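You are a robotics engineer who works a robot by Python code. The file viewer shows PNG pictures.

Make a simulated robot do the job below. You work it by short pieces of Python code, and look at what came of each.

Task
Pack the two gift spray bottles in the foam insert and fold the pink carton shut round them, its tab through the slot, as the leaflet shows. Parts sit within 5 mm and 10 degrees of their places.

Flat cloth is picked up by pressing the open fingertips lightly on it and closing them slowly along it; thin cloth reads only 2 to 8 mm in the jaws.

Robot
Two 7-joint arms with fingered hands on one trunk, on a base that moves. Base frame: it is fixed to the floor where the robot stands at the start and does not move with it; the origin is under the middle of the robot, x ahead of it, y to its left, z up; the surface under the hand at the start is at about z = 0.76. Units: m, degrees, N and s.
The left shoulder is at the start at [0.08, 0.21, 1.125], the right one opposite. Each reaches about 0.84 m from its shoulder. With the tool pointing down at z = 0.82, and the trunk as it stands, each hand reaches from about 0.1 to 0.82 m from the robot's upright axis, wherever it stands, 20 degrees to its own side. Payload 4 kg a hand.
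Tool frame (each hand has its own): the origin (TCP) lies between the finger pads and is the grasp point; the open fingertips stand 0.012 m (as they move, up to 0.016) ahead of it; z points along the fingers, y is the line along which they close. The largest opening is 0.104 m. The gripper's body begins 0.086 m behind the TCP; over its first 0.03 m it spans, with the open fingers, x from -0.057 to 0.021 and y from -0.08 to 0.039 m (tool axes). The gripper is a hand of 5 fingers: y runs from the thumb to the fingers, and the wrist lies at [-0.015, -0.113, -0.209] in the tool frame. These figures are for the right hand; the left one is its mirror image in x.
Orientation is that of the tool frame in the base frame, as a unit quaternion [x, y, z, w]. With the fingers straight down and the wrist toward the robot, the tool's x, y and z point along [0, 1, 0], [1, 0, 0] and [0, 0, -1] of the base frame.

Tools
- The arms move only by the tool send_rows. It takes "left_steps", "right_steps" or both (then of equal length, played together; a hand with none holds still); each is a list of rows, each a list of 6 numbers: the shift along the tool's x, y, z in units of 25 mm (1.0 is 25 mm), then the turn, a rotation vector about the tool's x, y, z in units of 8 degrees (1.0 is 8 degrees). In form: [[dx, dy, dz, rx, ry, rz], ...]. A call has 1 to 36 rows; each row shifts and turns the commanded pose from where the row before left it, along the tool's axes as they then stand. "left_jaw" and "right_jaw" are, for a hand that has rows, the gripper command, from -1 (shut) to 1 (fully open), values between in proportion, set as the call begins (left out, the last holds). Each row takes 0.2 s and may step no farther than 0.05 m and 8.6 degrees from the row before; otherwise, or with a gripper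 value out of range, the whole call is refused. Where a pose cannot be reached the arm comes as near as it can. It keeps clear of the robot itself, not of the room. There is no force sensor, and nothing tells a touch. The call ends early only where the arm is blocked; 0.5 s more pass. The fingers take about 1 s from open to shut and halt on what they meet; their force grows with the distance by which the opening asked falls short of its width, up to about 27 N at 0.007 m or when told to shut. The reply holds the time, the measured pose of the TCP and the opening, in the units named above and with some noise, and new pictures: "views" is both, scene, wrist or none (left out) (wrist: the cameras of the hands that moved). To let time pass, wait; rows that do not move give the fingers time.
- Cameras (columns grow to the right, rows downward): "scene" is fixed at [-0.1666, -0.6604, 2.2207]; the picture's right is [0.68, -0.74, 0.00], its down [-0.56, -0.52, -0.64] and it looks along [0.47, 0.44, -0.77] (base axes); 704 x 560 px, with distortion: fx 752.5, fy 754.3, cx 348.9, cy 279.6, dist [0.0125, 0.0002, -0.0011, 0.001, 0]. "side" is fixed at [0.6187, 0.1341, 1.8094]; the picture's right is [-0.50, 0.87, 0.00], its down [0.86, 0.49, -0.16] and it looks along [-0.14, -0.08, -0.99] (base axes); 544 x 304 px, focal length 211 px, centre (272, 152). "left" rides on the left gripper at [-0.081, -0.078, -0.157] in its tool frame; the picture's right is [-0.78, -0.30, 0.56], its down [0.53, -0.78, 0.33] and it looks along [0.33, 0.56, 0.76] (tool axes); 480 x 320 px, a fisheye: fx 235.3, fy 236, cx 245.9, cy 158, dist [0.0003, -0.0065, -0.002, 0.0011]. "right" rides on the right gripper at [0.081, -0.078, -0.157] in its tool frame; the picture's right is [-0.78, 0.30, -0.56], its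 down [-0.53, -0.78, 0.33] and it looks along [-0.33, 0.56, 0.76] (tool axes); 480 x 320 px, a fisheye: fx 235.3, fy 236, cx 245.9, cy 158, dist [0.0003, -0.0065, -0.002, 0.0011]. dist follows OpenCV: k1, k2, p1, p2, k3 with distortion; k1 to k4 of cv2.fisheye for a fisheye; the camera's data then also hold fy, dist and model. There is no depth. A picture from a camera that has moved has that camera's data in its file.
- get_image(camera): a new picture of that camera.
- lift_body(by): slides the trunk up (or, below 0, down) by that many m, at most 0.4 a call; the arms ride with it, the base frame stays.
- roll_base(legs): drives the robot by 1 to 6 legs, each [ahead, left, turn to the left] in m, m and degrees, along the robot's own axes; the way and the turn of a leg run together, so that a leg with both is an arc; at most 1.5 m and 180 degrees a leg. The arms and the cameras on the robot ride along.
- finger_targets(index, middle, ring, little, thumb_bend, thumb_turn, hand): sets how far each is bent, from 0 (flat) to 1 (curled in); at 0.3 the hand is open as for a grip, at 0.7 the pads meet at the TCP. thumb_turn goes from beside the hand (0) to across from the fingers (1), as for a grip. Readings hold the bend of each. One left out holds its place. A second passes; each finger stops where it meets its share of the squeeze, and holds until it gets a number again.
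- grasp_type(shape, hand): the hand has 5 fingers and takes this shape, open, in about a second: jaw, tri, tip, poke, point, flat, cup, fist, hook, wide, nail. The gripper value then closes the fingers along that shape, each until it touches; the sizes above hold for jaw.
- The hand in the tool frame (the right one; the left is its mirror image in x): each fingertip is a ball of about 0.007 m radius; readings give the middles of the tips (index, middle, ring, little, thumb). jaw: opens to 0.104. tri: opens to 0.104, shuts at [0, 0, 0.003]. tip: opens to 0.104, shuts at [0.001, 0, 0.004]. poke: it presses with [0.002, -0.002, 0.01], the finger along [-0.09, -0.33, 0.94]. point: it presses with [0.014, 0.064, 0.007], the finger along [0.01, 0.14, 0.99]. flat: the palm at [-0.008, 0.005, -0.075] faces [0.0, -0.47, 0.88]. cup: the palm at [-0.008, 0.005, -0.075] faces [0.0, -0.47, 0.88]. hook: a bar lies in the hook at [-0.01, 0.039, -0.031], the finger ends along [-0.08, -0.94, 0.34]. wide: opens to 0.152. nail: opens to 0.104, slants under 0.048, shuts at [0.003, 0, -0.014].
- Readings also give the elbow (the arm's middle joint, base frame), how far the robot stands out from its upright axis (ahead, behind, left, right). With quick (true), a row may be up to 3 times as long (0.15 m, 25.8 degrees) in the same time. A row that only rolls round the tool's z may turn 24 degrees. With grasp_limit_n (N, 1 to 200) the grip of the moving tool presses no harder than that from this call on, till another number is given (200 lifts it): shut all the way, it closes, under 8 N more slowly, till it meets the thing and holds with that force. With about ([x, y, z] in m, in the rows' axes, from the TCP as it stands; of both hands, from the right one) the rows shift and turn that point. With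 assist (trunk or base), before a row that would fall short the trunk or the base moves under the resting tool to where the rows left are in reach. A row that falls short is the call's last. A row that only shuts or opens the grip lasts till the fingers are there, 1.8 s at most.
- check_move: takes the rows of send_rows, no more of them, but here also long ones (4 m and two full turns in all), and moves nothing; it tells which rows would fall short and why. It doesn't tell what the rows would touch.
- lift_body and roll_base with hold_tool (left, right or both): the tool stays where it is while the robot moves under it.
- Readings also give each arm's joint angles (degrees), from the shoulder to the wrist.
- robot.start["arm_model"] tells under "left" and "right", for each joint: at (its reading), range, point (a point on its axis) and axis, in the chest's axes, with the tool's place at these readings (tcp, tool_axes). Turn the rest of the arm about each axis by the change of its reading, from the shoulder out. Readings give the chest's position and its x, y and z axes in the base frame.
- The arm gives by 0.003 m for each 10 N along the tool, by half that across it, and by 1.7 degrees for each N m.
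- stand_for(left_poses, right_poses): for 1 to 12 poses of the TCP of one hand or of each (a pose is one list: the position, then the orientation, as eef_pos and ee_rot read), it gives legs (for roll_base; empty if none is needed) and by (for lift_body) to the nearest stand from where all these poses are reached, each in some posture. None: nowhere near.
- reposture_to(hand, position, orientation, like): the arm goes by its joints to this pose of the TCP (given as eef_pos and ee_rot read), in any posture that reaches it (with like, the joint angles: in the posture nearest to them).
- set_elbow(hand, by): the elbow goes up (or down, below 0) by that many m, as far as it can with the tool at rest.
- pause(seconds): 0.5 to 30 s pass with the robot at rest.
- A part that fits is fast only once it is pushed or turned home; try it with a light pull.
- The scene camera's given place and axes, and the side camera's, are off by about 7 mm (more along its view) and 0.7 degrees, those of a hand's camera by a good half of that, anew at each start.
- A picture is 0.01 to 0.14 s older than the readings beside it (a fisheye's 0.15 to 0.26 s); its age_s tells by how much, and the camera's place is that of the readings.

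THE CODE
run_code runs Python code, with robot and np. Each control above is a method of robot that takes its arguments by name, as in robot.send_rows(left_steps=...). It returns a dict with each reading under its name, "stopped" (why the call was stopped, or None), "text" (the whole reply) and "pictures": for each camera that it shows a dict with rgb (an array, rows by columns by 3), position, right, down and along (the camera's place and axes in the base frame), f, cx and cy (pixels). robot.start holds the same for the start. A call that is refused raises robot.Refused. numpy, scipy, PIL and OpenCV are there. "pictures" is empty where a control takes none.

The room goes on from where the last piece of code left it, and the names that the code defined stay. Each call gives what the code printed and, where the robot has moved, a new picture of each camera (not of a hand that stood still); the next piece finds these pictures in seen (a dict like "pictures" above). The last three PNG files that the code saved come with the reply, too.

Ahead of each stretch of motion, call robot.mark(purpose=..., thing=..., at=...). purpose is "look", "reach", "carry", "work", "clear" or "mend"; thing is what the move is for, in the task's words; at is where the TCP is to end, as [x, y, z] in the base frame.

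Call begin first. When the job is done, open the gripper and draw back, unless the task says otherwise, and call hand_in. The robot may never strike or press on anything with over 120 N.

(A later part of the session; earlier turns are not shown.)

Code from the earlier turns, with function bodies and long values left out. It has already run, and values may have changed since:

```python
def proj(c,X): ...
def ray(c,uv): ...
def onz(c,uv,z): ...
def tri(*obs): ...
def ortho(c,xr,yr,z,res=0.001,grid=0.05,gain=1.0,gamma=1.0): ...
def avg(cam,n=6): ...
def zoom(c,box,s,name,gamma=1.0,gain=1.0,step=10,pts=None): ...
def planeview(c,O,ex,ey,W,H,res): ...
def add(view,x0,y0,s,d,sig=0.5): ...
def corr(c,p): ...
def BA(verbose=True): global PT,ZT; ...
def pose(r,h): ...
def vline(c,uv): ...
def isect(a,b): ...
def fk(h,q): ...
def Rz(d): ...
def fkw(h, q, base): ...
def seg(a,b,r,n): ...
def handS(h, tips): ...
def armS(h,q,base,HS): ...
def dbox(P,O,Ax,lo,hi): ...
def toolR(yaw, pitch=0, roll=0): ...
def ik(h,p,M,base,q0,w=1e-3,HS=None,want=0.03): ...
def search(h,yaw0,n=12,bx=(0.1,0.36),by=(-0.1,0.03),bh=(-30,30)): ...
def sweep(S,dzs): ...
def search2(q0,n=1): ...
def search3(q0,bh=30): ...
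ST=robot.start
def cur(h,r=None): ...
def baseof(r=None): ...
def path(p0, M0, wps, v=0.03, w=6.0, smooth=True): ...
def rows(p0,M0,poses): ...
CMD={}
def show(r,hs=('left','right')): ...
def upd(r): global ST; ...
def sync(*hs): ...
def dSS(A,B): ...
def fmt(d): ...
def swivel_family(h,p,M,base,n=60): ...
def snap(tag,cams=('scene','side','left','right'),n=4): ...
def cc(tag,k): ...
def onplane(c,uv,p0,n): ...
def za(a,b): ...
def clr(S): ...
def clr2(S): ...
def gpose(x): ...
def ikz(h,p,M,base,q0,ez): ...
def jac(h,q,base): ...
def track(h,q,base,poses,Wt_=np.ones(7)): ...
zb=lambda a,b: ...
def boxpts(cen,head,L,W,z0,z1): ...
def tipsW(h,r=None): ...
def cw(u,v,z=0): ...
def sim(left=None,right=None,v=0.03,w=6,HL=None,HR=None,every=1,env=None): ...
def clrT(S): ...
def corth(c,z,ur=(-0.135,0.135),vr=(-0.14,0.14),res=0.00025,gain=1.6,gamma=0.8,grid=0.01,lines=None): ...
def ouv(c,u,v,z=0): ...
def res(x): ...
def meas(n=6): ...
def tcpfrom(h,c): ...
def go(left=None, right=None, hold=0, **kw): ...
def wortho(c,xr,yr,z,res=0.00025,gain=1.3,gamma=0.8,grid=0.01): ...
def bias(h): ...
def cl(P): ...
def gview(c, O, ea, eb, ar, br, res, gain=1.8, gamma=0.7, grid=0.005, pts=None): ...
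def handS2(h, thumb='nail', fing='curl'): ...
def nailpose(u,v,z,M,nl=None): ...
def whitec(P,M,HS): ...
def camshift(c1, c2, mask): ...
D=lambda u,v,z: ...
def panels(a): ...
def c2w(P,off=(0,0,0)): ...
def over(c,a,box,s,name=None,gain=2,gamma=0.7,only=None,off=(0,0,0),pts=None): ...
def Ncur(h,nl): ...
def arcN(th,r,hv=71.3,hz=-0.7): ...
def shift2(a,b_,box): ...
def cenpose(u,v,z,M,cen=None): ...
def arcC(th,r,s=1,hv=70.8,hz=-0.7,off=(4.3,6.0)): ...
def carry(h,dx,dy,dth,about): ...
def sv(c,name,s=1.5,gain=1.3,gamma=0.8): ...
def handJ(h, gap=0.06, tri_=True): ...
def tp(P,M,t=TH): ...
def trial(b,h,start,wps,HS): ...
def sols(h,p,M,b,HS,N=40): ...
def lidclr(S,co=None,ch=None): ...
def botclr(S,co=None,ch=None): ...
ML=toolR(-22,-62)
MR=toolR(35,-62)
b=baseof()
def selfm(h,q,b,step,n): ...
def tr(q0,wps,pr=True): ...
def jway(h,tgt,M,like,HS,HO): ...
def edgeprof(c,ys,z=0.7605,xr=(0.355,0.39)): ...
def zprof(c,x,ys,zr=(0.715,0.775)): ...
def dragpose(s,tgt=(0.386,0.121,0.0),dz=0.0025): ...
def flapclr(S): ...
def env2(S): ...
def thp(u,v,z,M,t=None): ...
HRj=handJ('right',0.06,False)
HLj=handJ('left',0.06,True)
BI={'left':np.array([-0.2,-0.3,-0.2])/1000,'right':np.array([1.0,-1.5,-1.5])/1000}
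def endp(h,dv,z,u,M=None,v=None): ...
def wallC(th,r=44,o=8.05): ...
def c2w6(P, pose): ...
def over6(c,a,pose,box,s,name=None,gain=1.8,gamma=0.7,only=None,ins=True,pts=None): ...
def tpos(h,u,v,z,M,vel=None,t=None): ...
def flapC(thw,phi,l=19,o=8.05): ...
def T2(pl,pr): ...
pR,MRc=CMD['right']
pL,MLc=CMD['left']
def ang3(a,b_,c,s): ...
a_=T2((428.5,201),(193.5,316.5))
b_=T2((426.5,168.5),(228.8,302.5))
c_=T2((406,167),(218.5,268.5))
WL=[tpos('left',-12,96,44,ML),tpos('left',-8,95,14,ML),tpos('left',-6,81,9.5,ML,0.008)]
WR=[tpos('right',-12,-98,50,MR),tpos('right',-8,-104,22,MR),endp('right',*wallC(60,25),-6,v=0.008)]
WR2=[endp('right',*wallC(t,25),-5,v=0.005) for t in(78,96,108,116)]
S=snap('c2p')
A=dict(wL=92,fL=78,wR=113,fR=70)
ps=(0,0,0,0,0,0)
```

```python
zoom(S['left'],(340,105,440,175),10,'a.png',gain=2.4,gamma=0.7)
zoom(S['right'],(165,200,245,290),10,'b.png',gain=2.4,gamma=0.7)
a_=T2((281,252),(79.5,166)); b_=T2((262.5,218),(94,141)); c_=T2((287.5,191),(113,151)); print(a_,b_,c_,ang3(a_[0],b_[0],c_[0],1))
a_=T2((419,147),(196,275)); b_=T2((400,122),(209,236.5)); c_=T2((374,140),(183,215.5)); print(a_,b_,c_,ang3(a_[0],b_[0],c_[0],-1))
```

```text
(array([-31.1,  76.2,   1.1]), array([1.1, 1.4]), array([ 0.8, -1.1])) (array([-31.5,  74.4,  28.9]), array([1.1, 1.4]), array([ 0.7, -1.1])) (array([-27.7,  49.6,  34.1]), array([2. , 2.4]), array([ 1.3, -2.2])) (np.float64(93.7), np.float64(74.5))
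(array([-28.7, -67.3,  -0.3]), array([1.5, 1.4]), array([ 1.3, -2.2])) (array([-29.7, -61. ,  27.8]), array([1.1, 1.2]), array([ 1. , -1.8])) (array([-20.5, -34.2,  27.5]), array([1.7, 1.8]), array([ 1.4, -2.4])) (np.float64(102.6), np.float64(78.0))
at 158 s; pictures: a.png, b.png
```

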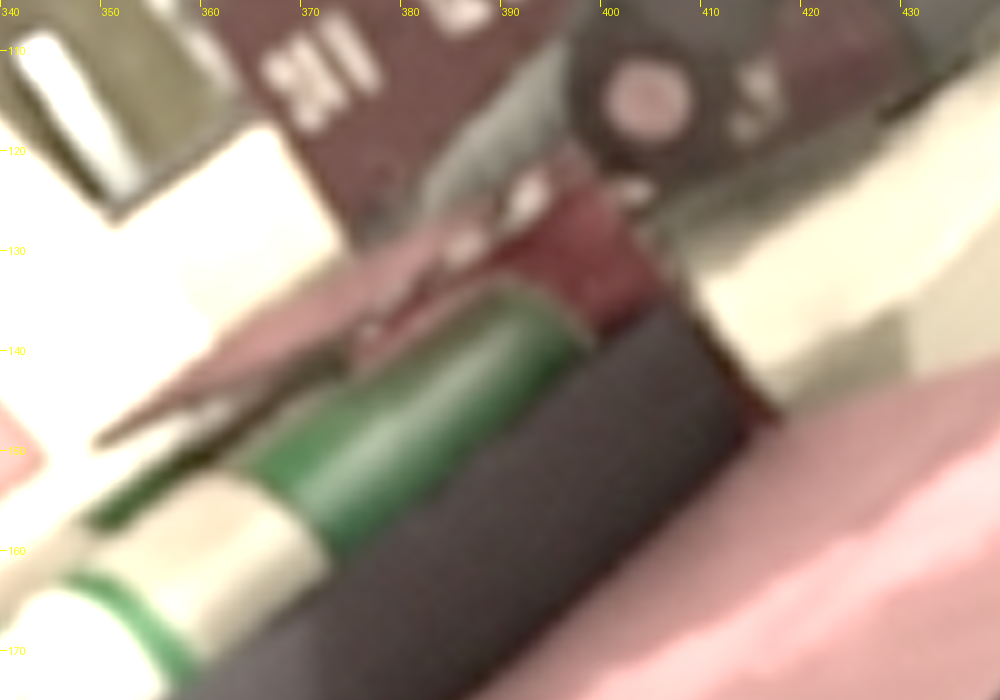

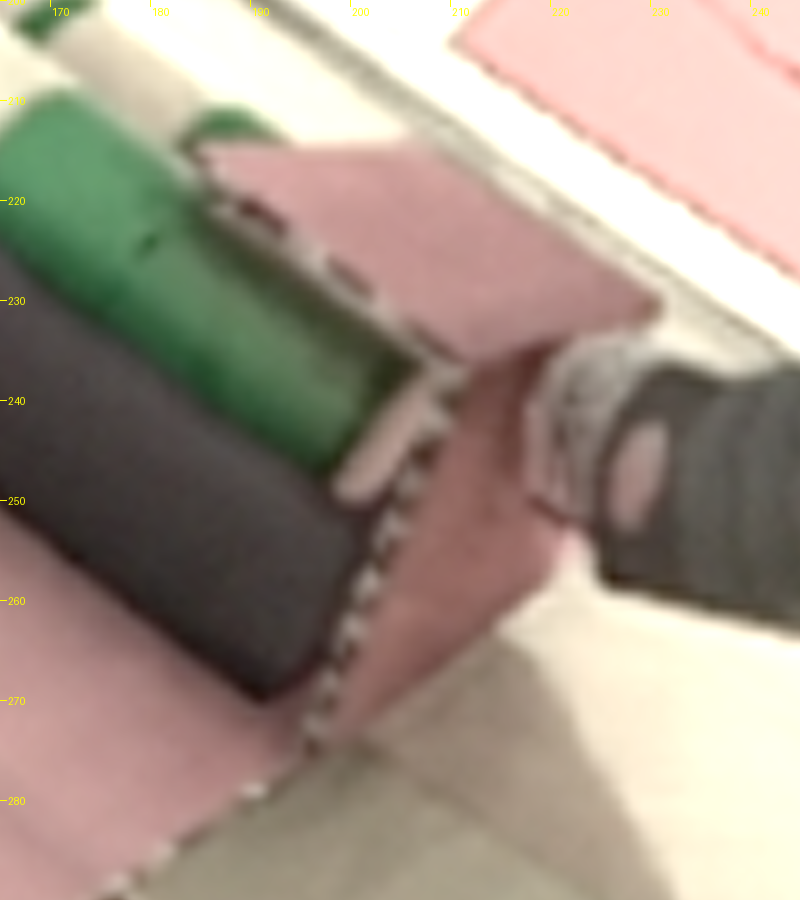

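```python
pR,MRc=CMD['right']; pL,MLc=CMD['left']
r=go(right=[(pR+[0,0.0055,-0.0005],MRc)],v=0.003,hold=2,quiet=True)
for h in('left','right'): print(h,ST[h+'_fingertips'][4],cl(tipsW(h))[4].round(1))
Sa=snap('c2q',cams=('left','right'),n=2)
zoom(Sa['right'],(40,110,280,310),4.2,'c.png',gain=2,gamma=0.7)
r=go(right=[(pR+[0,0.0045,0],MRc),(pR+[0,0.0,0],MRc)],left=[(pL+[0,0.001,0.0135],MLc,0.007),(pL+[0,-0.0052,0.014],MLc)],v=0.003,hold=2,quiet=True)
for h in('left','right'): print(h,ST[h+'_fingertips'][4],cl(tipsW(h))[4].round(1))
S=snap('c2r')
A=dict(wL=102,fL=78,wR=103,fR=78); ps=(0,4,0,0,0,0)
over6(S['left'],A,ps,(220,100,480,300),4,'a.png',only=['wL','wR','fL','fR'],ins=True)
over6(S['right'],A,ps,(40,110,280,310),4.2,'b.png',only=['wL','wR','fL','fR'],ins=True)
```

```text
right 4 rows; err mm [ 0.1 -2.8 -0.7] deg [-0.4 -0.3 -0.2]
left [0.0023, -0.0383, 0.0029] [-4.4 86.4 10.9]
right [-0.0025, -0.0386, 0.0027] [ -3.  -67.4  24.7]
left 7 rows; err mm [-0.2  2.   1.7] deg [ 0.7 -0.1  0.4]
right 7 rows; err mm [-0.6 -1.1 -0.7] deg [-0.4 -0.5 -0.3]
left [0.0005, -0.0376, 0.0027] [-5.3 80.5 25.4]
right [-0.0003, -0.0372, 0.0032] [ -4.  -68.7  26.1]
at 162 s; pictures: scene, left, side, c.png, a.png, b.png
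```

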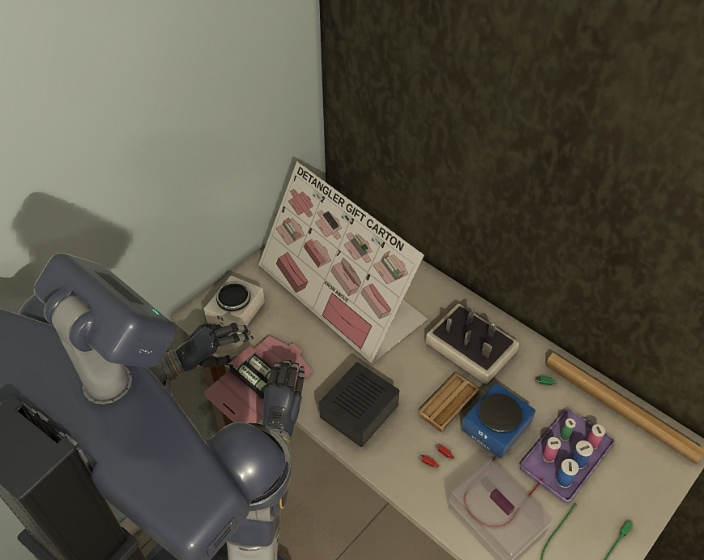

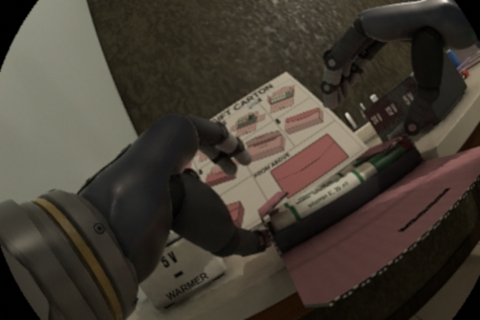

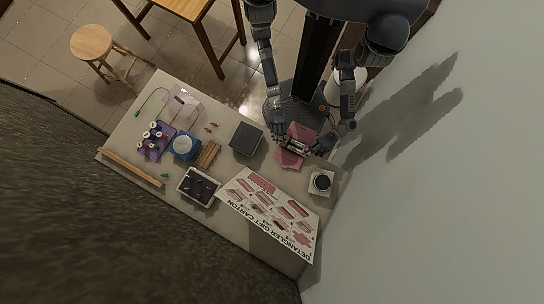

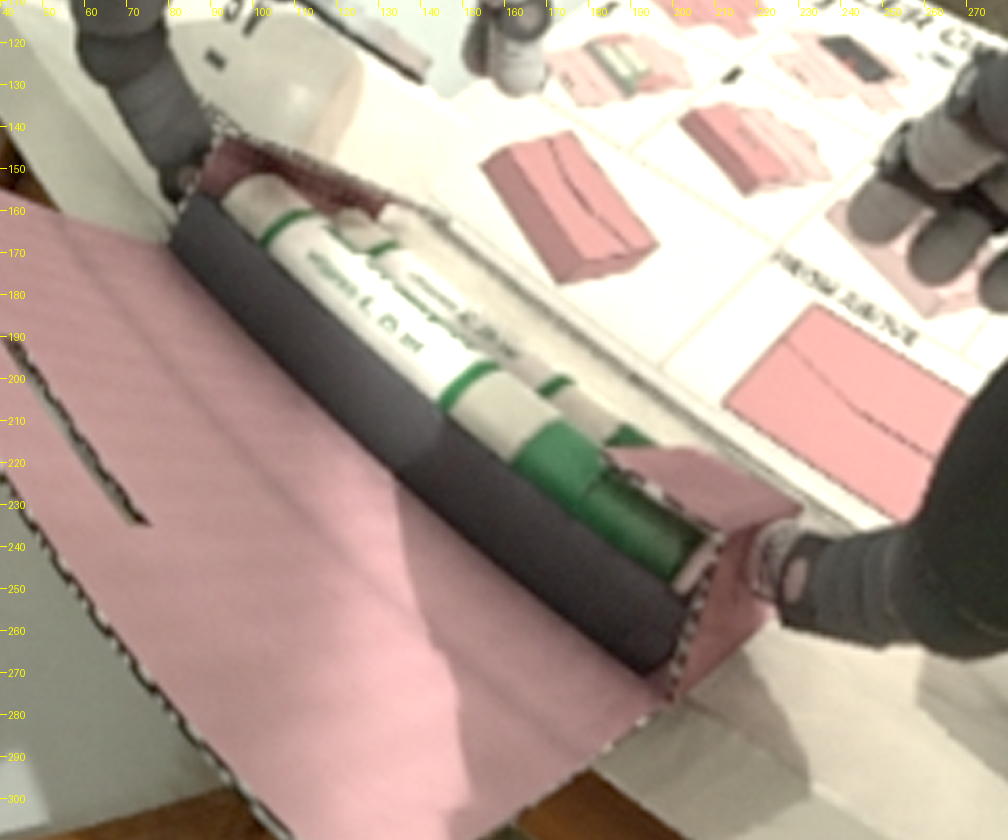

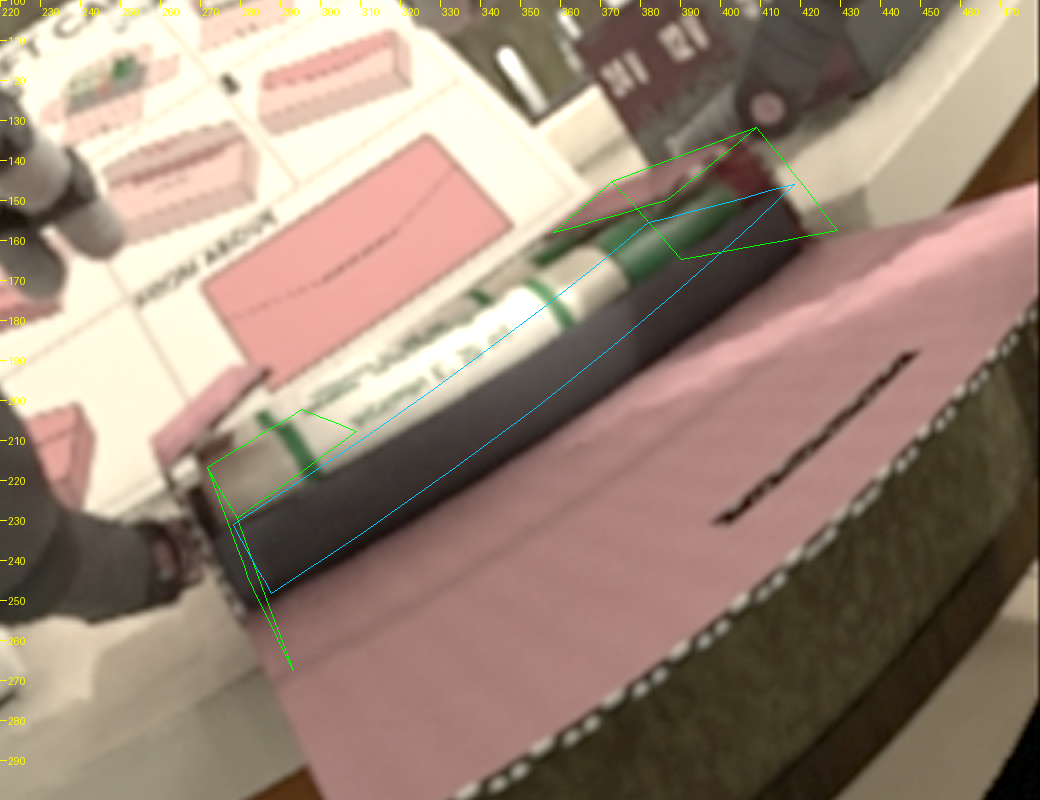

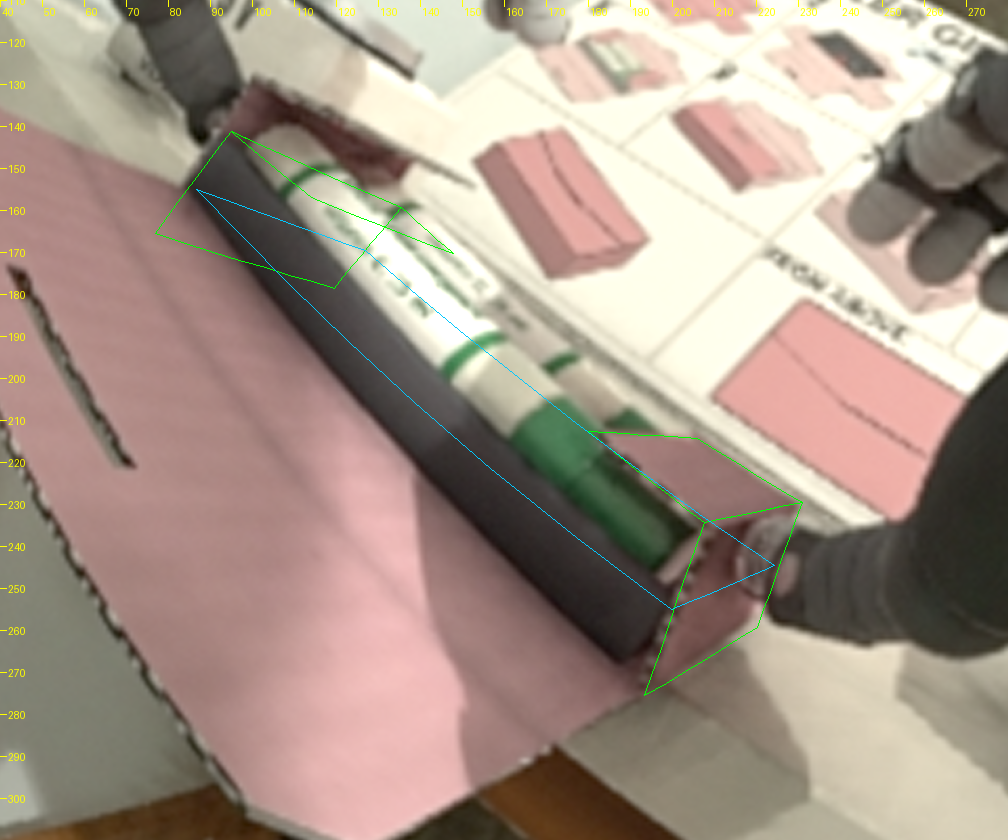

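```python
pR,MRc=CMD['right']; pL,MLc=CMD['left']
WL=[(pL+[0,0.002,-0.0135],MLc,0.005),(pL+[0,0.009,-0.014],MLc,0.004),(pL+[-0.004,0.028,-0.008],MLc,0.012),(pL+[-0.02,0.04,0.035],MLc)]
WR=[(pR+[0,-0.001,0],MRc,0.0004),(pR+[0,-0.008,0],MRc,0.004),(pR+[-0.004,-0.026,0],MRc,0.01),(pR+[-0.04,-0.04,0],toolR(42,-66))]
sim(left=WL,right=WR,HL=HLj,HR=HRj,env=env2)
robot.mark(purpose='clear',thing='end walls of the pink carton',at=list(map(float,WR[-1][0])))
r=go(left=WL,right=WR,hold=2)
S=snap('c2s')
A=dict(wL=81,fL=78,wR=74,fR=81); ps=(0,4,0,0,0,0)
over6(S['left'],A,ps,(240,120,480,300),4.4,'a.png',only=['wL','wR','fL','fR','lN'],ins=True)
over6(S['right'],A,ps,(40,90,280,290),4.2,'b.png',only=['wL','wR','fL','fR','lN'],ins=True)
over6(S['scene'],A,ps,(195,325,335,445),7,'c.png',gain=1.3,only=['lN','lN1','fL','fR','lF','tab','base'])
```

```text
left q [  23.  -23.   13.  100.  111.  -67. -108.] err 0.0001 elbow [-0.06   0.14   0.898] {'wy': 0.057, 'white': 0.04, 'table': 0.002, 'lid': 0.005, 'bot': 0.002, 'flap': 0.002}
right q [-44. -30.   6.  94.   5.  39.  -1.] err 0.0001 elbow [-0.014 -0.336  0.918] {'power': 0.032, 'table': 0.019, 'lid': 0.019, 'bot': -0.007, 'flap': 0.019}
9 rows; between arms 0.082 at end 0.166
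left 11 rows; err mm [-0.2 -0.8  1.2] deg [0.1 0.2 0.2]
right 11 rows; err mm [-1.3  0.6  0.5] deg [ 0.2 -0.3 -0.4]
t 164.0 stopped None base [-1.000e-03 -8.000e-03  5.641e+00  1.167e+00]
left [0.3775, 0.2332, 0.8566] [0.71, 0.481, 0.288, 0.425] gap 0.0614 q [21.8, -23.7, 13.7, 100.5, 111.4, -66.3, -108.1] elbow [-0.0643, 0.1397, 0.9003]
right [0.3557, 0.0238, 0.824] [0.343, 0.764, 0.499, 0.225] gap 0.0605 q [-44.8, -30.7, 6.0, 94.2, 6.6, 39.7, -3.1] elbow [-0.01, -0.3391, 0.9206]
at 164 s; pictures: scene, right, left, side, a.png, b.png, c.png
```

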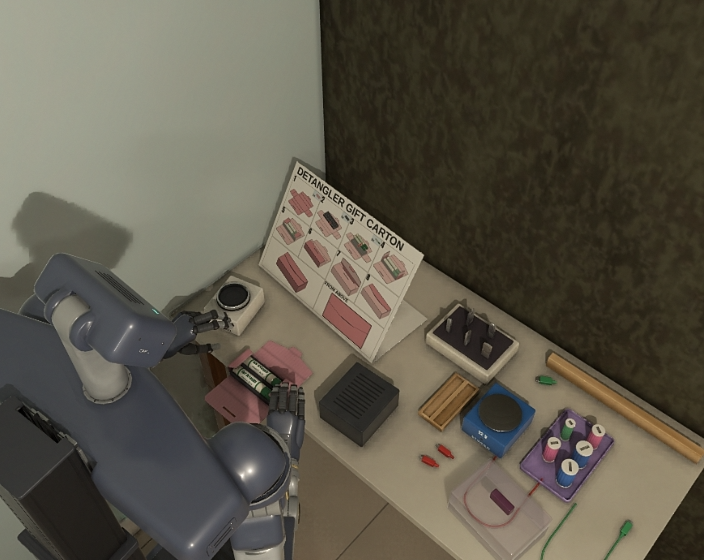

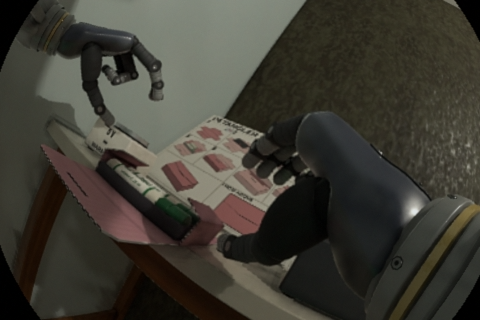

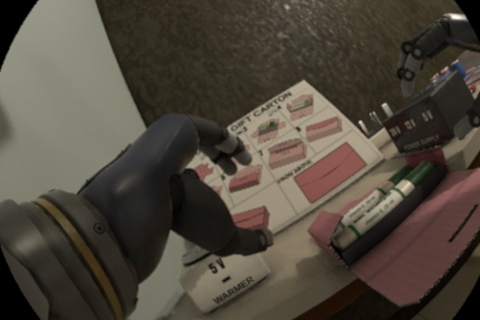

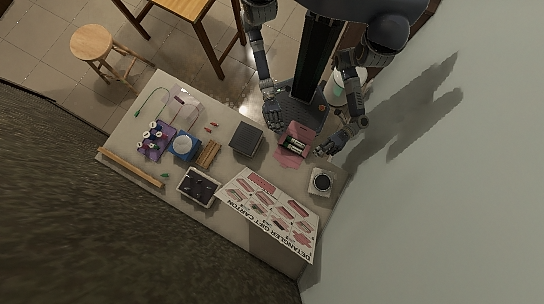

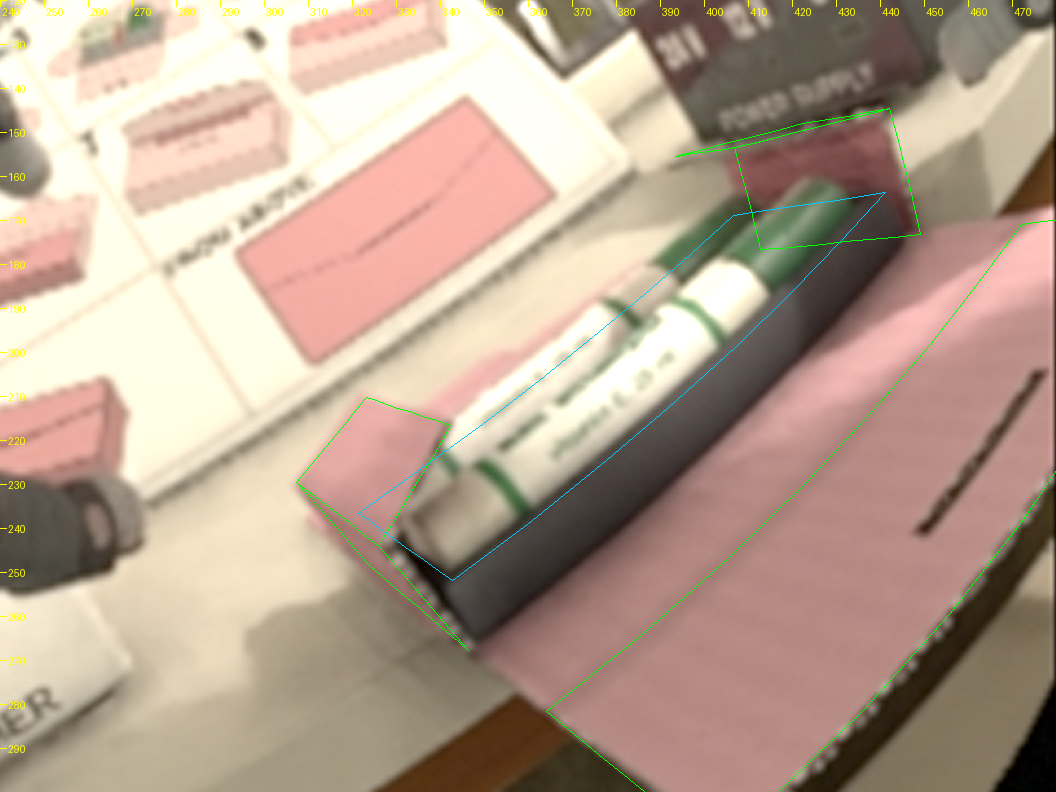

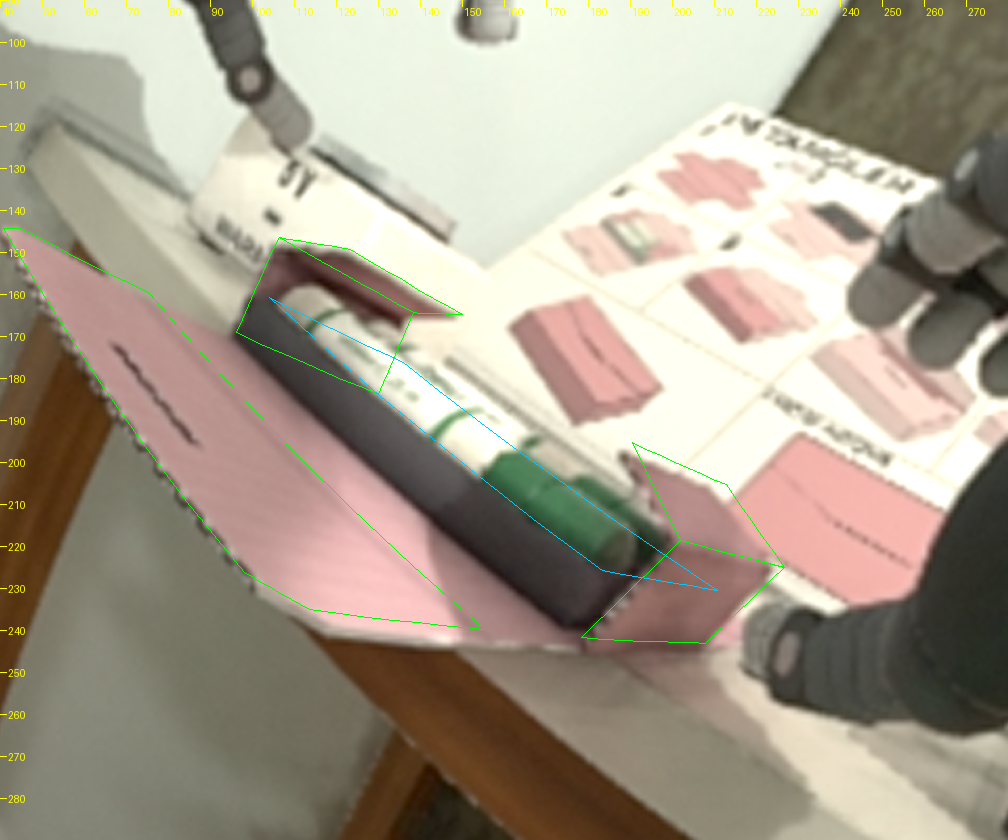

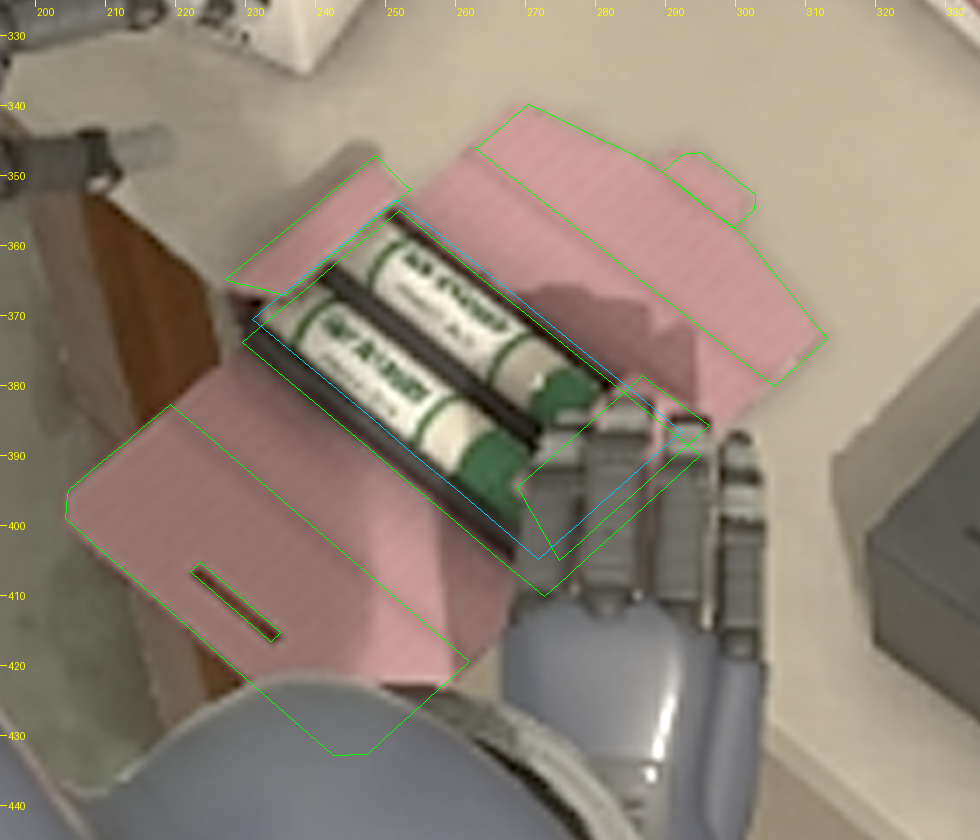

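```python
CO=np.array([0.3888,0.126,0]); CH=0.0
def boxclr(S,co=None,ch=None):
    co=CO if co is None else co; ch=CH if ch is None else ch
    return (dbox(S[:,:3],np.array([co[0],co[1],ZT]),Rz(ch).T,(-0.0333,-0.080,0),(0.0333,0.077,0.042))-S[:,3]).min()
def env2(S):
    d=clrT(S); d['lid']=lidclr(S); d['box']=boxclr(S); return d
HRt=handJ('right',0.045,True); HRs=handJ('right',0.0,True)
def plan_rot(h0,pit,P,phi,tgt,pr=True):
    M0=toolR(h0,pit); P0=cw(P[0]/1000,P[1]/1000,0.0012); hv=np.array([np.cos(np.radians(h0)),np.sin(np.radians(h0)),0])
    wa=[(np.array([0.315,0.005,0.80]),toolR(62,-74)),(P0-0.04*hv+[0,0,0.002],M0),(P0,M0,0.018)]
    a=np.r_[CO[:2],0]; wb=[]
    for s in np.linspace(0,1,11)[1:]:
        wb.append((Rz(phi*s)@(P0-a)+a+np.r_[(np.array(tgt)-CO[:2])*s,0.001],Rz(phi*s)@M0))
    pla=path(*CMD['right'],wa,0.03,7); qa_=track('right',ST['right_joint angles'],b,pla); qb=track('right',qa_[-1],b,wb)
    SL=armS('left',ST['left_joint angles'],b,HLj)
    for q in qa_:
        S_=armS('right',q,b,HRt)
        if pr: print(q.round(0),fkw('right',q,b)[2][3].round(2),{k:round(float(x),3) for k,x in env2(S_).items() if x<0.025})
    for q,w_ in zip(qb,wb):
        S_=armS('right',q,b,HRs)
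        if pr: print(q.round(0),fkw('right',q,b)[2][3].round(2),'err',np.linalg.norm(fkw('right',q,b)[0]-w_[0]).round(4),{k:round(float(x),3) for k,x in clrT(S_).items() if x<0.025},'arms',round(dSS(S_,SL),3))
    return wa,wb
b=baseof()
wa,wb=plan_rot(78,-81,(-85,-59),-75,(0.396,0.110))
go(right=wa+wb,check=True,w=7.6);
```

```text
[-52. -32.  13.  92.   3.  45.   5.] [-0.   -0.36  0.92] {}
[-58. -33.  17.  88.   0.  51.  10.] [ 0.01 -0.37  0.93] {}
[-63. -33.  21.  84.  -2.  57.  14.] [ 0.02 -0.37  0.93] {}
[-68. -32.  25.  79.  -5.  63.  18.] [ 0.04 -0.37  0.92] {}
[-73. -29.  29.  72.  -8.  70.  21.] [ 0.06 -0.37  0.91] {}
[-79. -25.  35.  64. -11.  77.  24.] [ 0.07 -0.35  0.9 ] {}
[-87. -20.  44.  56. -16.  84.  28.] [ 0.09 -0.33  0.89] {}
[-88. -19.  45.  56. -17.  83.  28.] [ 0.09 -0.32  0.89] {'lid': 0.024}
[-89. -17.  46.  55. -18.  82.  28.] [ 0.09 -0.31  0.88] {'lid': 0.02}
[-92. -14.  50.  54. -20.  81.  28.] [ 0.09 -0.3   0.88] {'table': 0.025, 'lid': 0.018, 'box': 0.022}
[-82. -16.  34.  57. -10.  76.  18.] [ 0.08 -0.31  0.88] err 0.0 {} arms 0.159
[-77. -15.  22.  59.   1.  73.   6.] [ 0.08 -0.31  0.88] err 0.0001 {} arms 0.151
[-72. -14.  12.  59.  11.  73.  -6.] [ 0.07 -0.3   0.88] err 0.0001 {} arms 0.141
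[-69. -11.   3.  58.  22.  75. -17.] [ 0.08 -0.29  0.88] err 0.0001 {} arms 0.131
[-68.  -7.  -5.  55.  33.  79. -28.] [ 0.08 -0.27  0.87] err 0.0001 {} arms 0.12
[-69.  -2. -11.  50.  45.  85. -37.] [ 0.09 -0.24  0.87] err 0.0001 {} arms 0.109
[-72.   5. -14.  44.  55.  92. -43.] [ 0.1  -0.2   0.87] err 0.0001 {} arms 0.096
[-77.  13. -14.  35.  64.  99. -47.] [ 0.11 -0.16  0.87] err 0.0001 {} arms 0.084
[-81.  22. -12.  23.  72. 105. -47.] [ 0.11 -0.11  0.88] err 0.0001 {} arms 0.072
[-85.  36.  -8.   2.  78. 110. -41.] [ 0.1  -0.05  0.91] err 0.0023 {} arms 0.06
19 rows every row is in reach
right fingertips at the last pose, as now bent (base frame): [[0.327, 0.182, 0.799], [0.327, 0.165, 0.799], [0.324, 0.148, 0.8], [0.314, 0.133, 0.805], [0.315, 0.176, 0.726]]
at 164 s; pictures: scene, side
```

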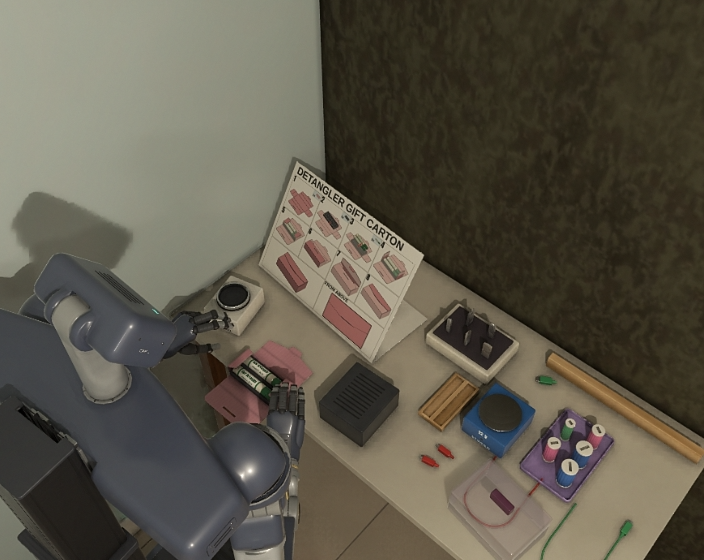

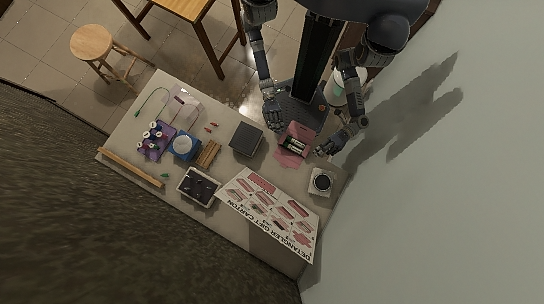

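```python
wa,wb=plan_rot(86,-79,(-80,-59),-75,(0.396,0.105))
go(right=wa+wb,check=True,w=7.6);
```

```text
[-52. -32.  12.  91.   3.  45.   4.] [-0.   -0.36  0.92] {}
[-57. -33.  16.  88.   0.  51.   9.] [ 0.01 -0.37  0.93] {}
[-62. -33.  20.  84.  -2.  57.  14.] [ 0.02 -0.37  0.93] {}
[-68. -32.  25.  79.  -5.  63.  18.] [ 0.04 -0.37  0.92] {}
[-74. -30.  31.  74.  -8.  68.  23.] [ 0.06 -0.37  0.92] {}
[-82. -27.  38.  67. -12.  74.  28.] [ 0.08 -0.36  0.91] {}
[-91. -24.  47.  60. -16.  80.  32.] [ 0.1  -0.34  0.9 ] {'table': 0.021}
[-103.  -21.   59.   54.  -20.   86.   35.] [ 0.12 -0.33  0.89] {'table': 0.012}
[-105.  -20.   61.   53.  -21.   85.   35.] [ 0.12 -0.32  0.89] {'table': 0.012, 'lid': 0.024}
[-107.  -18.   63.   52.  -22.   84.   35.] [ 0.12 -0.31  0.89] {'table': 0.011, 'lid': 0.02}
[-107.  -14.   70.   52.  -30.   84.   38.] [ 0.11 -0.29  0.88] {'table': 0.009, 'lid': 0.016, 'box': 0.01}
[-89. -14.  48.  56. -22.  78.  30.] [ 0.09 -0.3   0.88] err 0.0 {} arms 0.157
[-81. -16.  33.  60. -11.  73.  19.] [ 0.08 -0.31  0.88] err 0.0 {} arms 0.151
[-75. -16.  22.  61.  -1.  70.   7.] [ 0.07 -0.31  0.88] err 0.0001 {} arms 0.143
[-70. -14.  11.  61.  10.  69.  -5.] [ 0.07 -0.3   0.88] err 0.0001 {} arms 0.134
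[-67. -12.   2.  60.  21.  70. -17.] [ 0.07 -0.29  0.88] err 0.0001 {} arms 0.124
[-66.  -8.  -5.  57.  33.  75. -28.] [ 0.08 -0.27  0.87] err 0.0001 {} arms 0.113
[-66.  -2. -12.  53.  44.  81. -37.] [ 0.09 -0.24  0.87] err 0.0001 {} arms 0.101
[-69.   4. -15.  47.  55.  88. -44.] [ 0.1  -0.21  0.87] err 0.0001 {} arms 0.09
[-74.  11. -16.  39.  64.  95. -48.] [ 0.11 -0.17  0.87] err 0.0001 {} arms 0.079
[-78.  20. -14.  29.  72. 101. -49.] [ 0.11 -0.13  0.88] err 0.0001 {} arms 0.068
20 rows every row is in reach
right fingertips at the last pose, as now bent (base frame): [[0.328, 0.174, 0.799], [0.331, 0.157, 0.799], [0.331, 0.14, 0.8], [0.323, 0.123, 0.805], [0.315, 0.166, 0.726]]
at 164 s; pictures: scene, side
```

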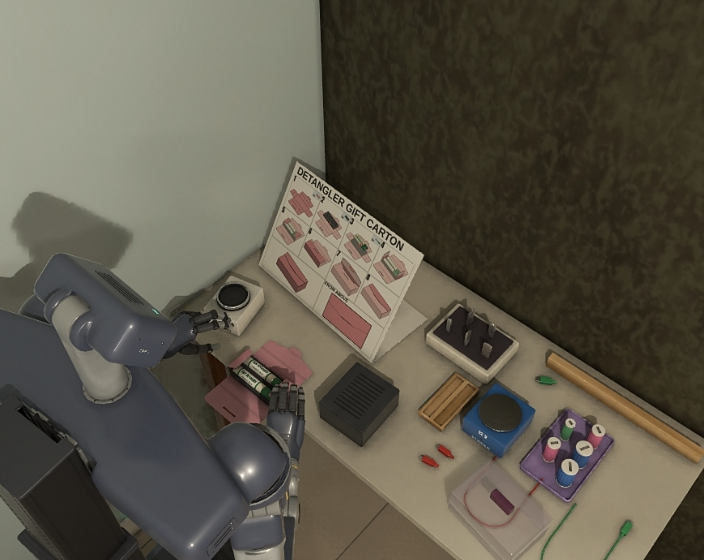

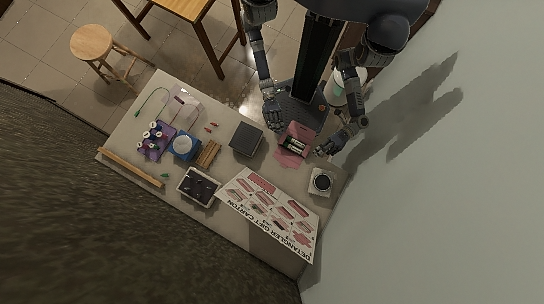

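```python
wa,wb=plan_rot(82,-81,(-82,-59),-75,(0.396,0.104),pr=False)
wa=[(w_[0]-BI['right'],)+tuple(w_[1:]) for w_ in wa]
robot.mark(purpose='reach',thing='slot lid of the pink carton',at=list(map(float,wa[-1][0])))
r=upd(robot.grasp_type(shape='tri',hand='right'))
r=go(right=wa,w=7.5,hold=2,right_jaw=2*0.045/0.104-1,grasp_limit_n=20)
print(cl(tipsW('right')).round(1))
S=snap('c2t')
A=dict(wL=81,fL=78,wR=75,fR=81); ps=(0,0,0,0,0,0)
over6(S['left'],A,ps,(280,60,480,320),3.6,'a.png',only=['wL','wR','fL','fR','lN','wN'],ins=False)
over6(S['scene'],A,ps,(195,325,335,445),7,'c.png',gain=1.3,only=['lN','lN1','fL','fR','lF','tab','base'])
```

```text
right 11 rows; err mm [-0.7 -1.3 -0.8] deg [ 0.1 -0.1 -0.2]
t 167.6 stopped None base [-2.000e-03 -7.000e-03  5.641e+00  1.168e+00]
right [0.3069, 0.0665, 0.7637] [0.054, 0.758, 0.649, 0.047] gap 0.0446 q [-87.9, -9.5, 58.4, 51.7, -34.6, 86.6, 36.4] elbow [0.086, -0.2702, 0.8752]
[[ -88.8  -50.4   29.1]
 [ -71.3  -52.    30.1]
 [ -65.3 -119.2    2.2]
 [ -54.7 -126.1    3.1]
 [ -82.   -61.   -28.6]]
at 168 s; pictures: scene, right, side, a.png, c.png
```

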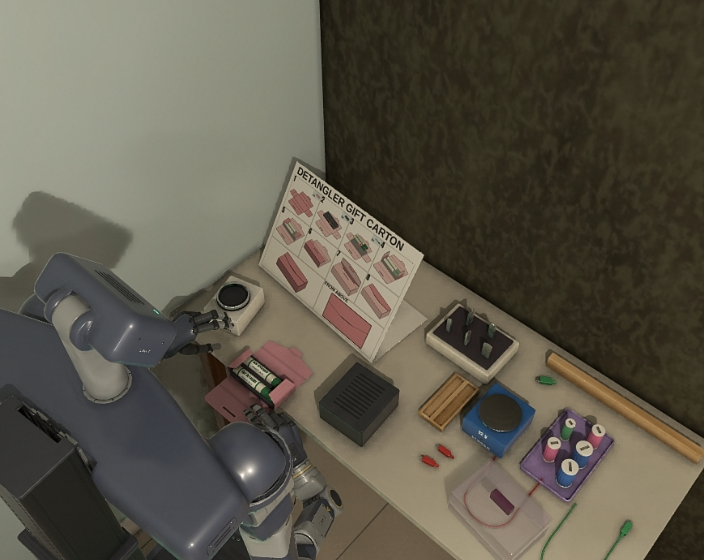

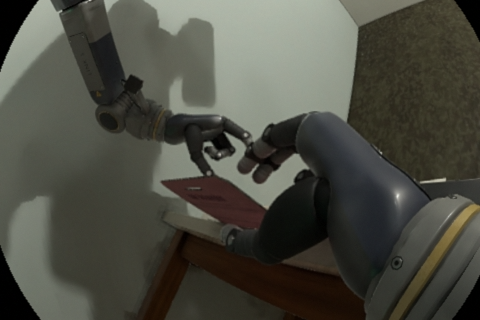

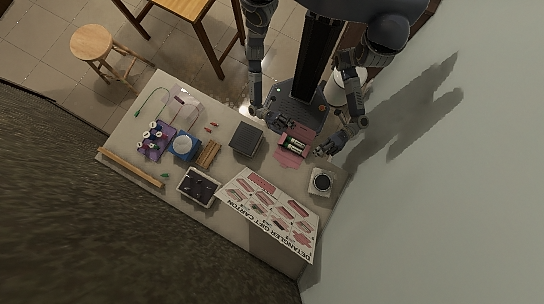

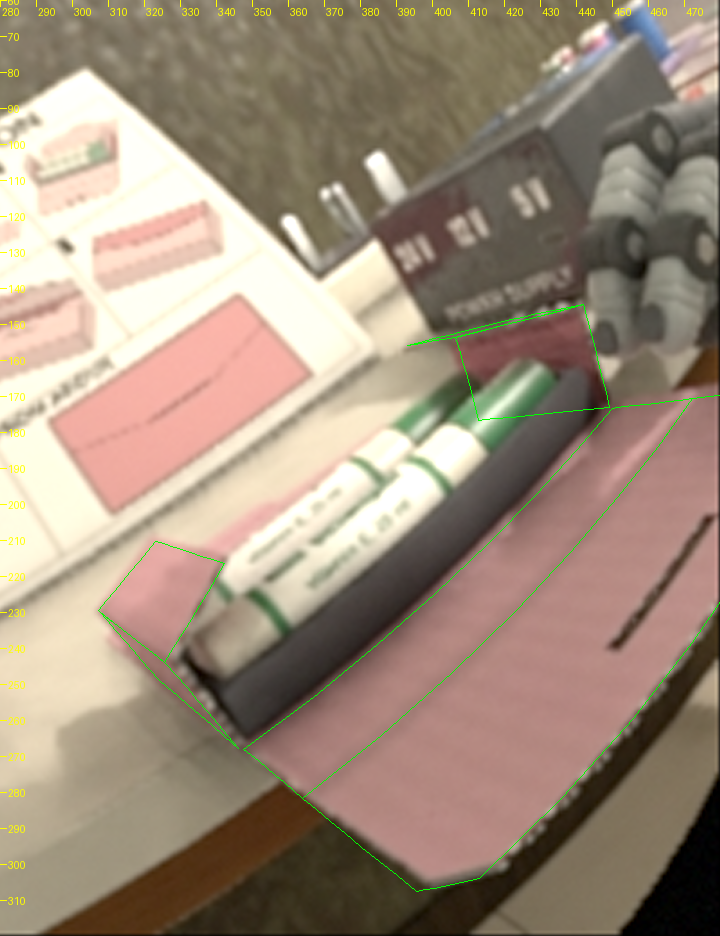

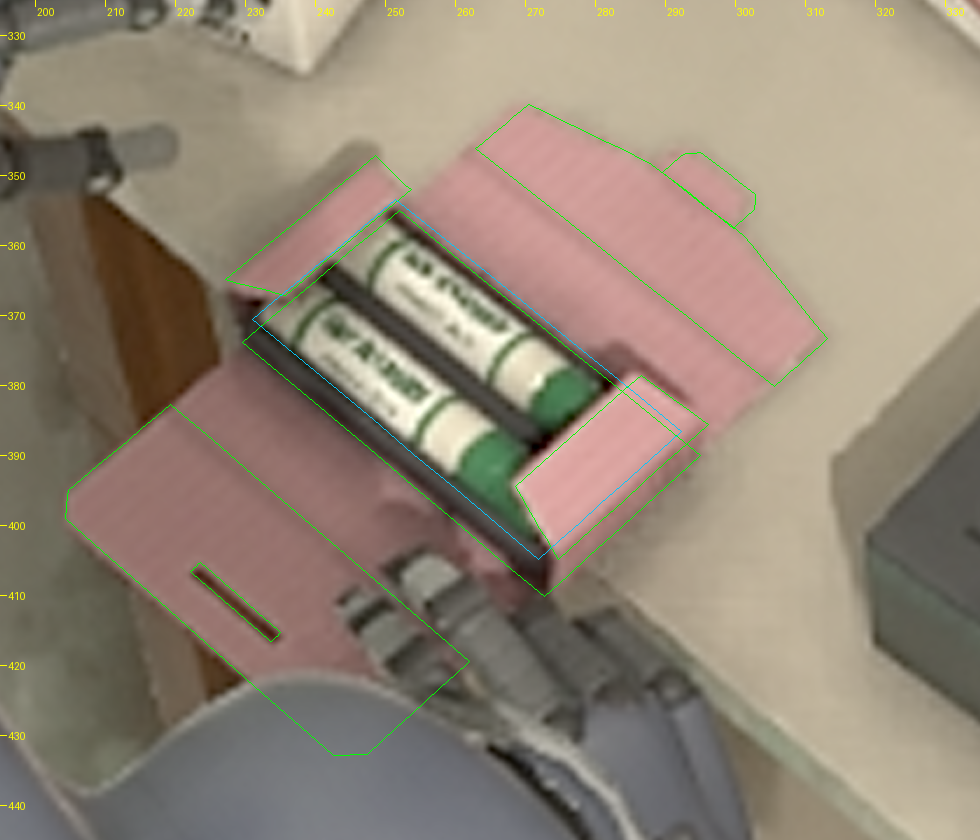

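```python
G0=CMD['right']; C0=CO.copy(); TG=np.array([0.396,0.104]); PHI=-75.0
def rotp(s):
    a=np.r_[C0[:2],0]; return (Rz(PHI*s)@(G0[0]-a)+a+np.r_[(TG-C0[:2])*s,0.001*min(1,s*10)],Rz(PHI*s)@G0[1])
robot.mark(purpose='carry',thing='pink carton',at=list(map(float,rotp(1)[0])))
r=upd(robot.send_rows(right_steps=[[0]*6],right_jaw=-1)); print(cl(tipsW('right')).round(1))
r=go(right=[rotp(s) for s in(0.03,0.09,0.17,0.25,0.33,0.41,0.47,0.5)],w=7,hold=1)
S=snap('c2u')
CO=np.r_[C0[:2]+(TG-C0[:2])*0.5,0]; CH=PHI*0.5
over6(S['left'],A,ps,(220,100,480,320),4,'a.png',only=['wL','wR','fL','fR','lN','wN'],ins=False)
over6(S['scene'],A,ps,(195,325,335,445),7,'c.png',gain=1.3,only=['lN','lN1','fL','fR','lF','tab','base'])
```

```text
[[ -90.1  -54.     2.3]
 [ -72.4  -55.9    4.5]
 [ -64.9 -120.2    3.7]
 [ -55.2 -128.4    3.4]
 [ -80.9  -58.3   -8.6]]
right 9 rows; err mm [-0.  -0.9 -2. ] deg [ 0.3 -0.3 -0.3]
t 172.2 stopped None base [-2.000e-03 -7.000e-03  5.641e+00  1.168e+00]
right [0.2925, 0.1174, 0.7635] [0.295, 0.699, 0.601, 0.254] gap 0.0004 q [-63.5, -9.2, -3.9, 56.0, 25.5, 76.5, -21.6] elbow [0.0755, -0.2723, 0.874]
at 172 s; pictures: scene, right, side, a.png, c.png
```

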